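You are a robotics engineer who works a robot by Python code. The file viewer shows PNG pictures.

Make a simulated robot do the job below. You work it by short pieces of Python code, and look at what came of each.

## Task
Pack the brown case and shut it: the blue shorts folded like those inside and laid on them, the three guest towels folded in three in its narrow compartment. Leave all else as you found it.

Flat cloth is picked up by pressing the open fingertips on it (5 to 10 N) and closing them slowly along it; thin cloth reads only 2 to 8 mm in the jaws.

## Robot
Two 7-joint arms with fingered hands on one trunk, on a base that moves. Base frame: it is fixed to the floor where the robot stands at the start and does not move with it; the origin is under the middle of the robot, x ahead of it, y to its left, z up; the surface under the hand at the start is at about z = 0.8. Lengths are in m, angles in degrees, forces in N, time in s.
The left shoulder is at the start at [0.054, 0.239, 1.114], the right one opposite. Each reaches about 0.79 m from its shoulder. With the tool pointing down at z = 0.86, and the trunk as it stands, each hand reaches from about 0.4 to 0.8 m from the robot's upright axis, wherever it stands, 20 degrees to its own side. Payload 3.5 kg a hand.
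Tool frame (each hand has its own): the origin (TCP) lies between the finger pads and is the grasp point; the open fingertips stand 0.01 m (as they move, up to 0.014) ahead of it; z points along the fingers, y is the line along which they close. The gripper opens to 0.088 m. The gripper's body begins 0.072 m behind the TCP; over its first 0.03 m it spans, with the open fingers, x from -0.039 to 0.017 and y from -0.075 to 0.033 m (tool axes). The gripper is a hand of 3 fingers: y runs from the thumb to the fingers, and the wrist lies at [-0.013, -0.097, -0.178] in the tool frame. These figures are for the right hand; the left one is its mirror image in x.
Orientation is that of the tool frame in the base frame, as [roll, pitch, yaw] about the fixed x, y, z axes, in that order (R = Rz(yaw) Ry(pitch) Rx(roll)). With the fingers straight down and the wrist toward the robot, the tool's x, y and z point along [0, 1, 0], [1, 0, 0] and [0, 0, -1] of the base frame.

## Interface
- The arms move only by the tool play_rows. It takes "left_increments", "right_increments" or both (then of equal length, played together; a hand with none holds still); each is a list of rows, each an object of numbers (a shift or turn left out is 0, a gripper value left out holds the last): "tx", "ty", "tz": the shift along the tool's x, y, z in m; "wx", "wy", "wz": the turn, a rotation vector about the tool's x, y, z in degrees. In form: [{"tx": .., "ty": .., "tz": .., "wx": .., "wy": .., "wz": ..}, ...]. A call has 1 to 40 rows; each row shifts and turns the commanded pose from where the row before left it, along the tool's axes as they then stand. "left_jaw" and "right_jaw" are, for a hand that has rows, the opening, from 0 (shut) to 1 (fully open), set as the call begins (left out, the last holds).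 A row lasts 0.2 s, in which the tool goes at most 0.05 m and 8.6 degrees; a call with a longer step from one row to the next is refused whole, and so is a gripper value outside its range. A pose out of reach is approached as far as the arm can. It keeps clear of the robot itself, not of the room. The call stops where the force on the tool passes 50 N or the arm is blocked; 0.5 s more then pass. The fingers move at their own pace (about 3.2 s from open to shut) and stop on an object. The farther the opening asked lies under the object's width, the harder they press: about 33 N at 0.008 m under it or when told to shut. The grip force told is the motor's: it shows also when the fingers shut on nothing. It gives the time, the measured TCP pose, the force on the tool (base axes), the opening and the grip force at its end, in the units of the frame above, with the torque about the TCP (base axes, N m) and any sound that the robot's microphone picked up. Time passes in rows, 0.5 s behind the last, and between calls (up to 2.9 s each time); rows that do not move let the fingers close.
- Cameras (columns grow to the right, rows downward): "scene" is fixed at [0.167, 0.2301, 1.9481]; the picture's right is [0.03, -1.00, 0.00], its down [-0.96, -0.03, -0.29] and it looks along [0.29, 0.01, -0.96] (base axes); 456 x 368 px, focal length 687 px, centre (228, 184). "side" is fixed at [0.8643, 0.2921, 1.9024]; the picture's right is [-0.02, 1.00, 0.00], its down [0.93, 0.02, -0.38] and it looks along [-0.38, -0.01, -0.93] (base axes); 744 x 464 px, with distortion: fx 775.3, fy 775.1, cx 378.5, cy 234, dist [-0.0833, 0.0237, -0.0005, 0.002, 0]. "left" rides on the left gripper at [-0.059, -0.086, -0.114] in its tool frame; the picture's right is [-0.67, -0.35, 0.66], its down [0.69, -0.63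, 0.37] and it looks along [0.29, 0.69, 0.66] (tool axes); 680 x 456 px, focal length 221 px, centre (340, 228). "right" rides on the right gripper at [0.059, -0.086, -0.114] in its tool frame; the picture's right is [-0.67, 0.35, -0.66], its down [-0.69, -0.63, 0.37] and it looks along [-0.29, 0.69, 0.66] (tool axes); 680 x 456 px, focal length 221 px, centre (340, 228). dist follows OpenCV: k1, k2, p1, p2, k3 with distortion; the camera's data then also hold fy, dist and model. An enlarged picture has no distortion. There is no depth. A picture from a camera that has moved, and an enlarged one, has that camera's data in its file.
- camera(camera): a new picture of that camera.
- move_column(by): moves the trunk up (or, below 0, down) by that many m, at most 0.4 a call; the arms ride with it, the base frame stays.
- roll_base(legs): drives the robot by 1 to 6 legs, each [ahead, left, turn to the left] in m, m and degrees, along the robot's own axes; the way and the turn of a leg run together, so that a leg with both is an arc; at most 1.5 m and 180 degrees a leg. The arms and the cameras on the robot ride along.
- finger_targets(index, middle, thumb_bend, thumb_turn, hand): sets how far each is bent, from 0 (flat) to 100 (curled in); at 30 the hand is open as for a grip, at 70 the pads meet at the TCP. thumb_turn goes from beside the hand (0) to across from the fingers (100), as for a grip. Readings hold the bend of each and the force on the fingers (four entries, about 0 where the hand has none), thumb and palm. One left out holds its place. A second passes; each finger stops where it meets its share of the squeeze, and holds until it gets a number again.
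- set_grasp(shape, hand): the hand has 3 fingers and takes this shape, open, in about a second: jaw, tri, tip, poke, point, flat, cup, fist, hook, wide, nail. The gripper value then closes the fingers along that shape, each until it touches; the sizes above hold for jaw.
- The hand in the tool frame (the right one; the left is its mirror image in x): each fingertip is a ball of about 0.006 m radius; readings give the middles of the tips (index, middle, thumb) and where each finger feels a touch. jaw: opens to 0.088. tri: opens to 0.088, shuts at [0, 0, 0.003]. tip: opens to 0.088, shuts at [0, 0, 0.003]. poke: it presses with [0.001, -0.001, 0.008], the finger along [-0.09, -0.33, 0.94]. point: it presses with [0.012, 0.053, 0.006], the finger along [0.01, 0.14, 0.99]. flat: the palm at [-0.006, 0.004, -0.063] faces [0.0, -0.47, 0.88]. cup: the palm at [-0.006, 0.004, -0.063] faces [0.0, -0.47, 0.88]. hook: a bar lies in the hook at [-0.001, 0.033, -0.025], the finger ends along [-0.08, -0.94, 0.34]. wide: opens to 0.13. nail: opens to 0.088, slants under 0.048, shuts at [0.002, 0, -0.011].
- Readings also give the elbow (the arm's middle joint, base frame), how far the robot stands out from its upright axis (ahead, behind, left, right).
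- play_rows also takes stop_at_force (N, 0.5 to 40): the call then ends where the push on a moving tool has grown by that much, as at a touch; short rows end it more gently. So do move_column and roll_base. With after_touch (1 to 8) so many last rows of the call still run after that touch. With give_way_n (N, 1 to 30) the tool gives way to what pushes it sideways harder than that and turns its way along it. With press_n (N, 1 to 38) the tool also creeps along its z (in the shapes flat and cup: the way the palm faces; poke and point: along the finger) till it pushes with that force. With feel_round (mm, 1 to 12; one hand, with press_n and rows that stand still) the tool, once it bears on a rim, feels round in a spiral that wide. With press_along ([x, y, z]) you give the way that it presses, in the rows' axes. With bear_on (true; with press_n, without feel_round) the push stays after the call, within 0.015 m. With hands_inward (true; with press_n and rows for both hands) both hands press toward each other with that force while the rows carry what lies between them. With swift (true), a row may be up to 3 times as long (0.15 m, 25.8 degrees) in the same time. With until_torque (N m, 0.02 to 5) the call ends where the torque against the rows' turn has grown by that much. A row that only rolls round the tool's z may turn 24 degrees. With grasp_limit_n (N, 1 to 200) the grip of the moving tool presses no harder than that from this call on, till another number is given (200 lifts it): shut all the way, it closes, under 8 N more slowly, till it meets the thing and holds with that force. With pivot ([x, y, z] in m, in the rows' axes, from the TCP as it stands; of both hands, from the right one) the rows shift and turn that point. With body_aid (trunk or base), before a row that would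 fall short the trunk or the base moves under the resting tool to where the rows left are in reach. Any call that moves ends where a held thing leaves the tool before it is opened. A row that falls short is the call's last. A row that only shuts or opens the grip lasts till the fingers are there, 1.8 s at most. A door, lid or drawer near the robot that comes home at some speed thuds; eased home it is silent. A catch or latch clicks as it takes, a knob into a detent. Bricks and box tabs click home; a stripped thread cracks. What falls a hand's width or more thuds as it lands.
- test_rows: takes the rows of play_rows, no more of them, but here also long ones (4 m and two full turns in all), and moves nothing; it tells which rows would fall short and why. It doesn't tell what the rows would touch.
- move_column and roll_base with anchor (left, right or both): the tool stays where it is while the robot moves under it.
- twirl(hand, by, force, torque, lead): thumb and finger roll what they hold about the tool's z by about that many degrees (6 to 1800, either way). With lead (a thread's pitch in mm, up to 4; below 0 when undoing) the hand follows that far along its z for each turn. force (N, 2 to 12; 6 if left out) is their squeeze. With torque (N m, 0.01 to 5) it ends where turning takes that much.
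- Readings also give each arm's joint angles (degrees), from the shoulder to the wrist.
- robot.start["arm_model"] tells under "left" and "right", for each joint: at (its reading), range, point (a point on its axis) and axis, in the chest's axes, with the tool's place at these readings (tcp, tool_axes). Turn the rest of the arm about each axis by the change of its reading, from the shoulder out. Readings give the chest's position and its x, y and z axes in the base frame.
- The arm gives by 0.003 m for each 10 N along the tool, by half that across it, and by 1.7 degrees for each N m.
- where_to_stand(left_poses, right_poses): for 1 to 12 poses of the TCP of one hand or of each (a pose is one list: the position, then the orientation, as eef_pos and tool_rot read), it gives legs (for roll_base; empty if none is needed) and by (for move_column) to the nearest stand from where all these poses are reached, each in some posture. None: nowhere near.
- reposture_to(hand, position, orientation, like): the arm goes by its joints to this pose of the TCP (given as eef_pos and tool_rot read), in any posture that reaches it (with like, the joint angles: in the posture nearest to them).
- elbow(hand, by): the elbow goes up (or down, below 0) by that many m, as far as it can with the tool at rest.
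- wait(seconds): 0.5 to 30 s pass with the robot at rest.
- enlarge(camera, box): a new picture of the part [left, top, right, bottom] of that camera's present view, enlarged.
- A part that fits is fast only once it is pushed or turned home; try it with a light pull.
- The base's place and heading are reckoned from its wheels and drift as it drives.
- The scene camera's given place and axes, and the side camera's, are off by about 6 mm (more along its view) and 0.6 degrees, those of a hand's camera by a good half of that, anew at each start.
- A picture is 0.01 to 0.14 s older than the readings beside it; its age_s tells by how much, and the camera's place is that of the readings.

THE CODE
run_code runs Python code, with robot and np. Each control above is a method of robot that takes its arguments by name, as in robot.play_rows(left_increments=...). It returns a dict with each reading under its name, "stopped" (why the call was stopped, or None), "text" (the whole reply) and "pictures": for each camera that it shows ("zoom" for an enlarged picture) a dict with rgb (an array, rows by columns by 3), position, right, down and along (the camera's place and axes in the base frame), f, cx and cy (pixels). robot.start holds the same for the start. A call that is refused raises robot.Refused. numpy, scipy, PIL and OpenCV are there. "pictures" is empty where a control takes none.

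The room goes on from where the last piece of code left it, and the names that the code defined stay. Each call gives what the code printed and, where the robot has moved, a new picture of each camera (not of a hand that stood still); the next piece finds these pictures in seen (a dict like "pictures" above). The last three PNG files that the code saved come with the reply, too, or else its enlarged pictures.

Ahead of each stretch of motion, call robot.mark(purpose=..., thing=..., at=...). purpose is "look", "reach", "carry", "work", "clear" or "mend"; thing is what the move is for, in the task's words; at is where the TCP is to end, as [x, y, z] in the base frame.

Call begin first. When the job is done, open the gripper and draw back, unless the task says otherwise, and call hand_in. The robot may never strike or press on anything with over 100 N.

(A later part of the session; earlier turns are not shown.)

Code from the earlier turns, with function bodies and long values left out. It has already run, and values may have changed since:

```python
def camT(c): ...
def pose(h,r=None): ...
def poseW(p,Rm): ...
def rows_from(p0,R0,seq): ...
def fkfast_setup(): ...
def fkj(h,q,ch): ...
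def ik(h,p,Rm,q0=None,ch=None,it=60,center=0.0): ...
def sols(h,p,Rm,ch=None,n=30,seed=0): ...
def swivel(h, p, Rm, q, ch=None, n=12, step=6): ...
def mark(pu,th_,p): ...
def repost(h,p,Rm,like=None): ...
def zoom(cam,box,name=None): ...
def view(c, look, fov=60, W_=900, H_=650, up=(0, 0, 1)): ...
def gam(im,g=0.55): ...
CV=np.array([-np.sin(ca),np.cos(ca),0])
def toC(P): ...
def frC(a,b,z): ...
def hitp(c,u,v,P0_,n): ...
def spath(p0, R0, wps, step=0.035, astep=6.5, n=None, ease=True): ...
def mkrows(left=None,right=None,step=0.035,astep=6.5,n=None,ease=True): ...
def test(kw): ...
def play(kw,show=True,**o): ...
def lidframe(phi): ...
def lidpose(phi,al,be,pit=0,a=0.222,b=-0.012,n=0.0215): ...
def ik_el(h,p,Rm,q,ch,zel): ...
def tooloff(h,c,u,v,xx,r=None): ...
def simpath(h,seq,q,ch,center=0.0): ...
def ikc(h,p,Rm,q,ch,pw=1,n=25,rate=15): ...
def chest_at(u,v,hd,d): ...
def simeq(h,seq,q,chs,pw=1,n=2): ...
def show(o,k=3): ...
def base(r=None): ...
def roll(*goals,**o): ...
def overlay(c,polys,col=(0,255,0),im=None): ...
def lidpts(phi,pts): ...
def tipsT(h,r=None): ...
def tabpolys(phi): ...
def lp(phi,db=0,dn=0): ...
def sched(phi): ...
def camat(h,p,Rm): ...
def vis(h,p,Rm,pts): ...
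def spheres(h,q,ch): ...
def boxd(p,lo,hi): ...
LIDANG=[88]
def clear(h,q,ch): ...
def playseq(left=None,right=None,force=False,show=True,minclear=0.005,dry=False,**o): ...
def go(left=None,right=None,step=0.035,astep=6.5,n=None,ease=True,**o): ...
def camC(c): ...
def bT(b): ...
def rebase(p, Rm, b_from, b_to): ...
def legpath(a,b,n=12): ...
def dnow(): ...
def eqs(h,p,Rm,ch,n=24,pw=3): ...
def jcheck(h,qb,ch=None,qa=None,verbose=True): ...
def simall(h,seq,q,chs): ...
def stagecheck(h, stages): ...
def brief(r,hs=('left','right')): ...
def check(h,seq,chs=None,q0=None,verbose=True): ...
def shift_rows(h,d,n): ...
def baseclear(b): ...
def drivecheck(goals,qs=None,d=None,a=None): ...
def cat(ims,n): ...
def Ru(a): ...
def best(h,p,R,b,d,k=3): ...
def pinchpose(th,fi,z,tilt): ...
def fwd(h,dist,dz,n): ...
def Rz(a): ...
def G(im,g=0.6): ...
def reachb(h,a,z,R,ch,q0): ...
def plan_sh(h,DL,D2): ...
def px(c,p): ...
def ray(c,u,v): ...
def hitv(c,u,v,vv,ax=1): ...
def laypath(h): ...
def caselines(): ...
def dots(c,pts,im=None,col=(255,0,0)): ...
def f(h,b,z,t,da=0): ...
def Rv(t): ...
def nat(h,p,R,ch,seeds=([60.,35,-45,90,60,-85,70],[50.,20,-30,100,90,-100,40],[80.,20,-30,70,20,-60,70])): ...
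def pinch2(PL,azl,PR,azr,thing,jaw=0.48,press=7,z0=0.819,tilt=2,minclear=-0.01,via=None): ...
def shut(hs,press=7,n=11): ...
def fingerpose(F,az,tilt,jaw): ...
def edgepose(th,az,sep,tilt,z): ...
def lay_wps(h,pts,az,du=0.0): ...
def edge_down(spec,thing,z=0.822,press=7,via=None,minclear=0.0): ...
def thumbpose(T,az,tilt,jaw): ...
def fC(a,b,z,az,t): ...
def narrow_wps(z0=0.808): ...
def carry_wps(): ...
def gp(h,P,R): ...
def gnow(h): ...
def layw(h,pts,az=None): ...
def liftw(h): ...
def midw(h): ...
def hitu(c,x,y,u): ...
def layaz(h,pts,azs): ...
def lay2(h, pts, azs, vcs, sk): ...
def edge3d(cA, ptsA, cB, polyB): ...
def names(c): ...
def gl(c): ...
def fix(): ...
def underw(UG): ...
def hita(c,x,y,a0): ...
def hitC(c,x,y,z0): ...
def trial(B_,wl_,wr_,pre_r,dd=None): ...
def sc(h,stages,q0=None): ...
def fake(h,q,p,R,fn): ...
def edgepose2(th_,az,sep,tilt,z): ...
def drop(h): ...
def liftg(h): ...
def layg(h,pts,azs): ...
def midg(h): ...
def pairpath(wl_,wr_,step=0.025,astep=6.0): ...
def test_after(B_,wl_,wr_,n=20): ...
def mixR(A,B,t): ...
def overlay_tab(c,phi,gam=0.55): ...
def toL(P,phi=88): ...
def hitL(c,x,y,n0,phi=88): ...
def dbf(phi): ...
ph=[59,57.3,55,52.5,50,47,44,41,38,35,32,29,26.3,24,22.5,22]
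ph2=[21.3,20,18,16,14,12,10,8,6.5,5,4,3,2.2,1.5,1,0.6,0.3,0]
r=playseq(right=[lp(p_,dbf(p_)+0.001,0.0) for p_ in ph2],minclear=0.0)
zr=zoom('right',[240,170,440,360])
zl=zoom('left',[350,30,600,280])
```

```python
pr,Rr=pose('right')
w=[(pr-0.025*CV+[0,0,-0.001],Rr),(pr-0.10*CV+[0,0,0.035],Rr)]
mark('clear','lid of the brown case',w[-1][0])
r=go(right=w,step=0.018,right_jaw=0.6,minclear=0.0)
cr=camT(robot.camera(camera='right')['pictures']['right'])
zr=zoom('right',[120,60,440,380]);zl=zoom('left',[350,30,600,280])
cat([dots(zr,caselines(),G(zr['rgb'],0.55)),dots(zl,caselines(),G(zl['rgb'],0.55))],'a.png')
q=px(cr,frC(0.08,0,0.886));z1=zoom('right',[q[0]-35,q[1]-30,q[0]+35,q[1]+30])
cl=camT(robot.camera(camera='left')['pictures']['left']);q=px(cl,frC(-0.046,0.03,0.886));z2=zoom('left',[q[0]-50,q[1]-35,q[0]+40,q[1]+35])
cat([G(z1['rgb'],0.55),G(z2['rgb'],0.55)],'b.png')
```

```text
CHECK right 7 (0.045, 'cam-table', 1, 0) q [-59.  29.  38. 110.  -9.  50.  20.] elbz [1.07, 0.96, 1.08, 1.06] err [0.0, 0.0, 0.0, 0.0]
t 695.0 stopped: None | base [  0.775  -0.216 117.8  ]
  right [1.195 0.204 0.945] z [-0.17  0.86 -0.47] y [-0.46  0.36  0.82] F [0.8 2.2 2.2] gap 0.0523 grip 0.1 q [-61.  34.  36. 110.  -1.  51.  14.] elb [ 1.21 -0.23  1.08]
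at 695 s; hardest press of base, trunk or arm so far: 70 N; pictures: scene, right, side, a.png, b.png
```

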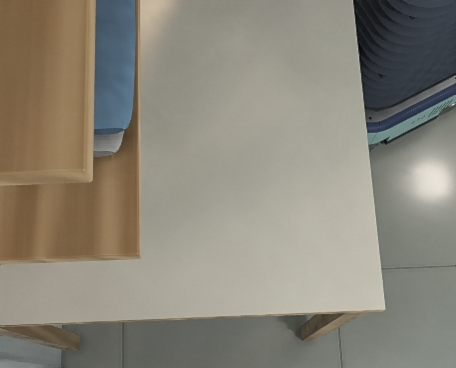

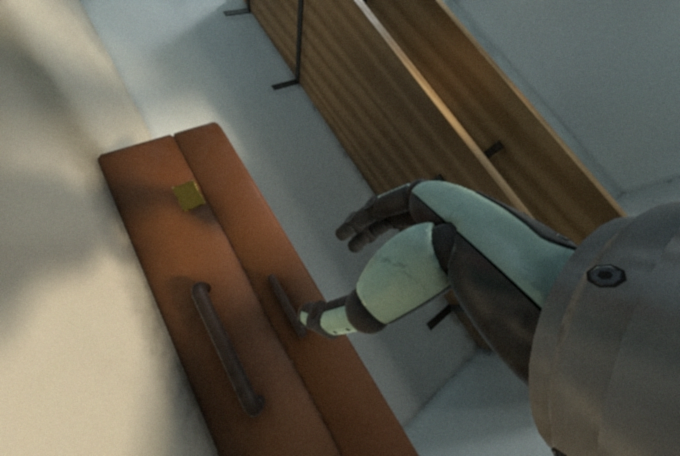

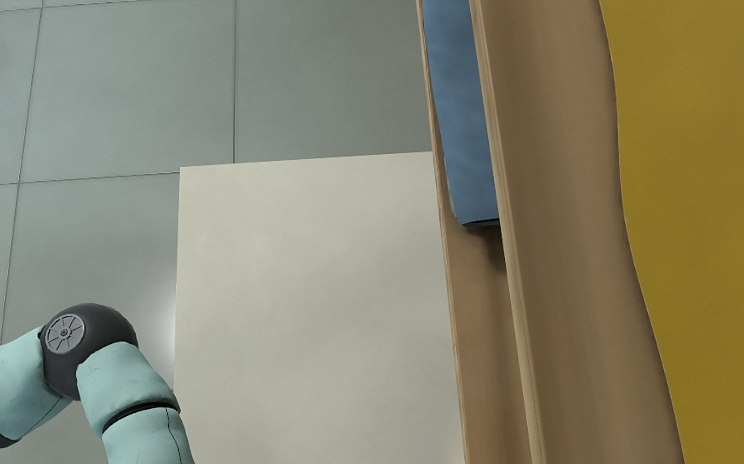

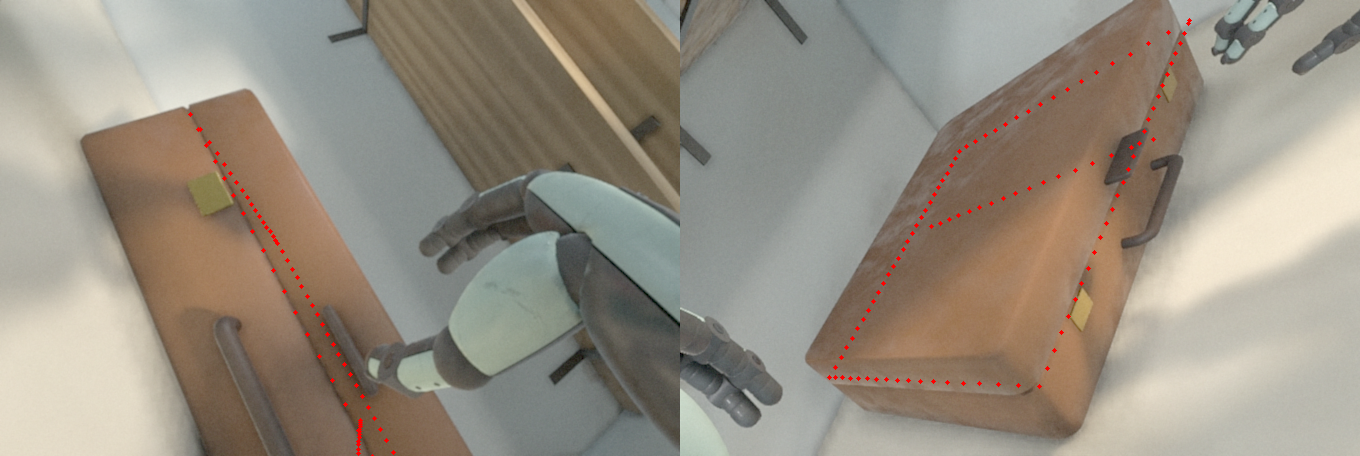

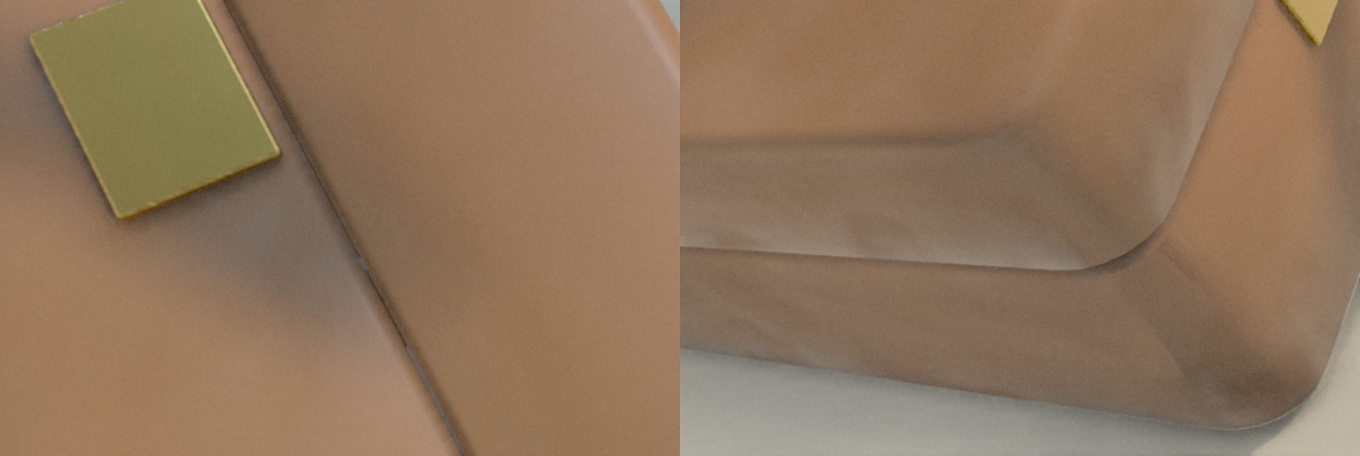

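```python
LIDANG[0]=0
pr,Rr=pose('right');pl,Rl=pose('left')
wr=[(pr+[-0.07,-0.03,0.07],Rz(4)@Rr)];wl=[(pl+[-0.07,-0.06,0.0],Rl)]
print(robot.test_rows(right_increments=rows_from(pr,Rr,spath(pr,Rr,wr,0.02)))['text'].split('\n')[0])
mark('clear','brown case',wr[0][0])
r=go(left=wl,right=wr,step=0.016,left_jaw=1.0,right_jaw=1.0)
print(r['text'][-120:])
```

```text
every row is in reach
CHECK left 8 (0.124, 'palm-shelf', 0, 3) q [ 91.  41. -56. 117.  82. -62.  56.] elbz [1.17, 1.19, 1.2, 1.19] err [0.0, 0.0, 0.0, 0.0]
CHECK right 8 (0.076, 'elbow-side', 7, 1) q [-64.  20.  47. 131. -19.  41.  40.] elbz [1.07, 0.95, 1.07, 1.07] err [0.0, 0.0, 0.0, 0.0]
t 697.0 stopped: None | base [  0.775  -0.216 117.8  ]
  left [0.677 0.198 1.13 ] z [ 0.22  0.3  -0.93] y [0.55 0.74 0.37] F [ 0.2  0.8 -0.1] gap 0.0827 grip 0.2 q [ 92.  41. -58. 117.  81. -62.  57.] elb [ 0.32 -0.05  1.2 ]
  right [1.125 0.173 1.015] z [-0.23  0.85 -0.47] y [-0.48  0.32  0.82] F [0.3 2.  1.6] gap 0.0806 grip 0.0 q [-66.  22.  46. 130. -15.  42.  35.] elb [ 1.18 -0.28  1.08]
 [-0.8456, -0.5337, 0.0007], [-0.0663, 0.1063, 0.9921]]
hardest press of base, trunk or arm so far: 70 N
stops so far: 3
at 697 s; hardest press of base, trunk or arm so far: 70 N; pictures: scene, right, left, side
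```

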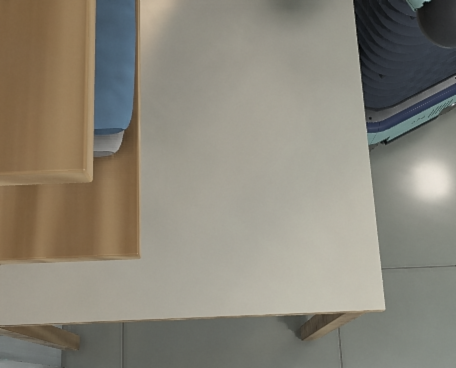

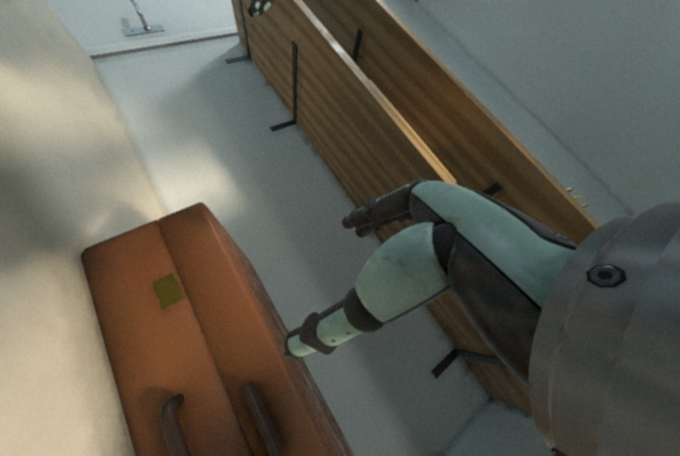

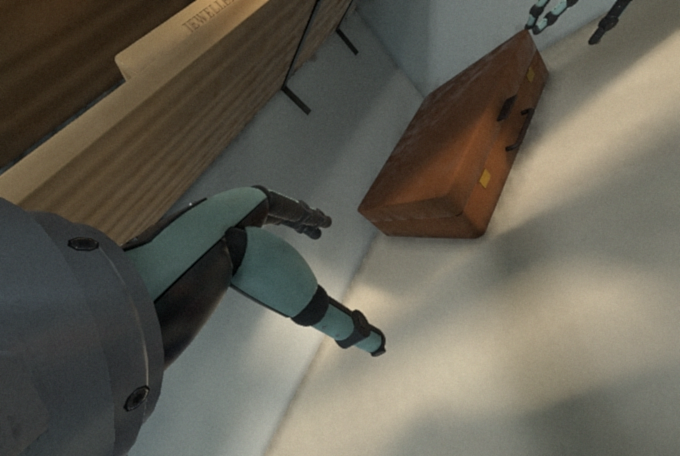

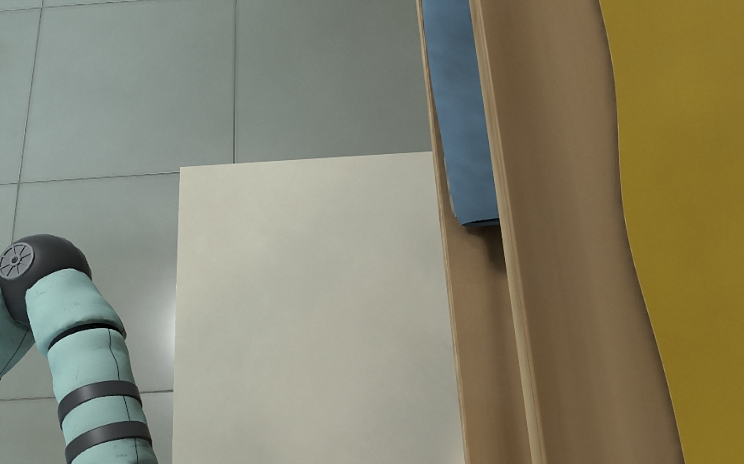

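Request:
hand_in()

```text
Handed in.
```

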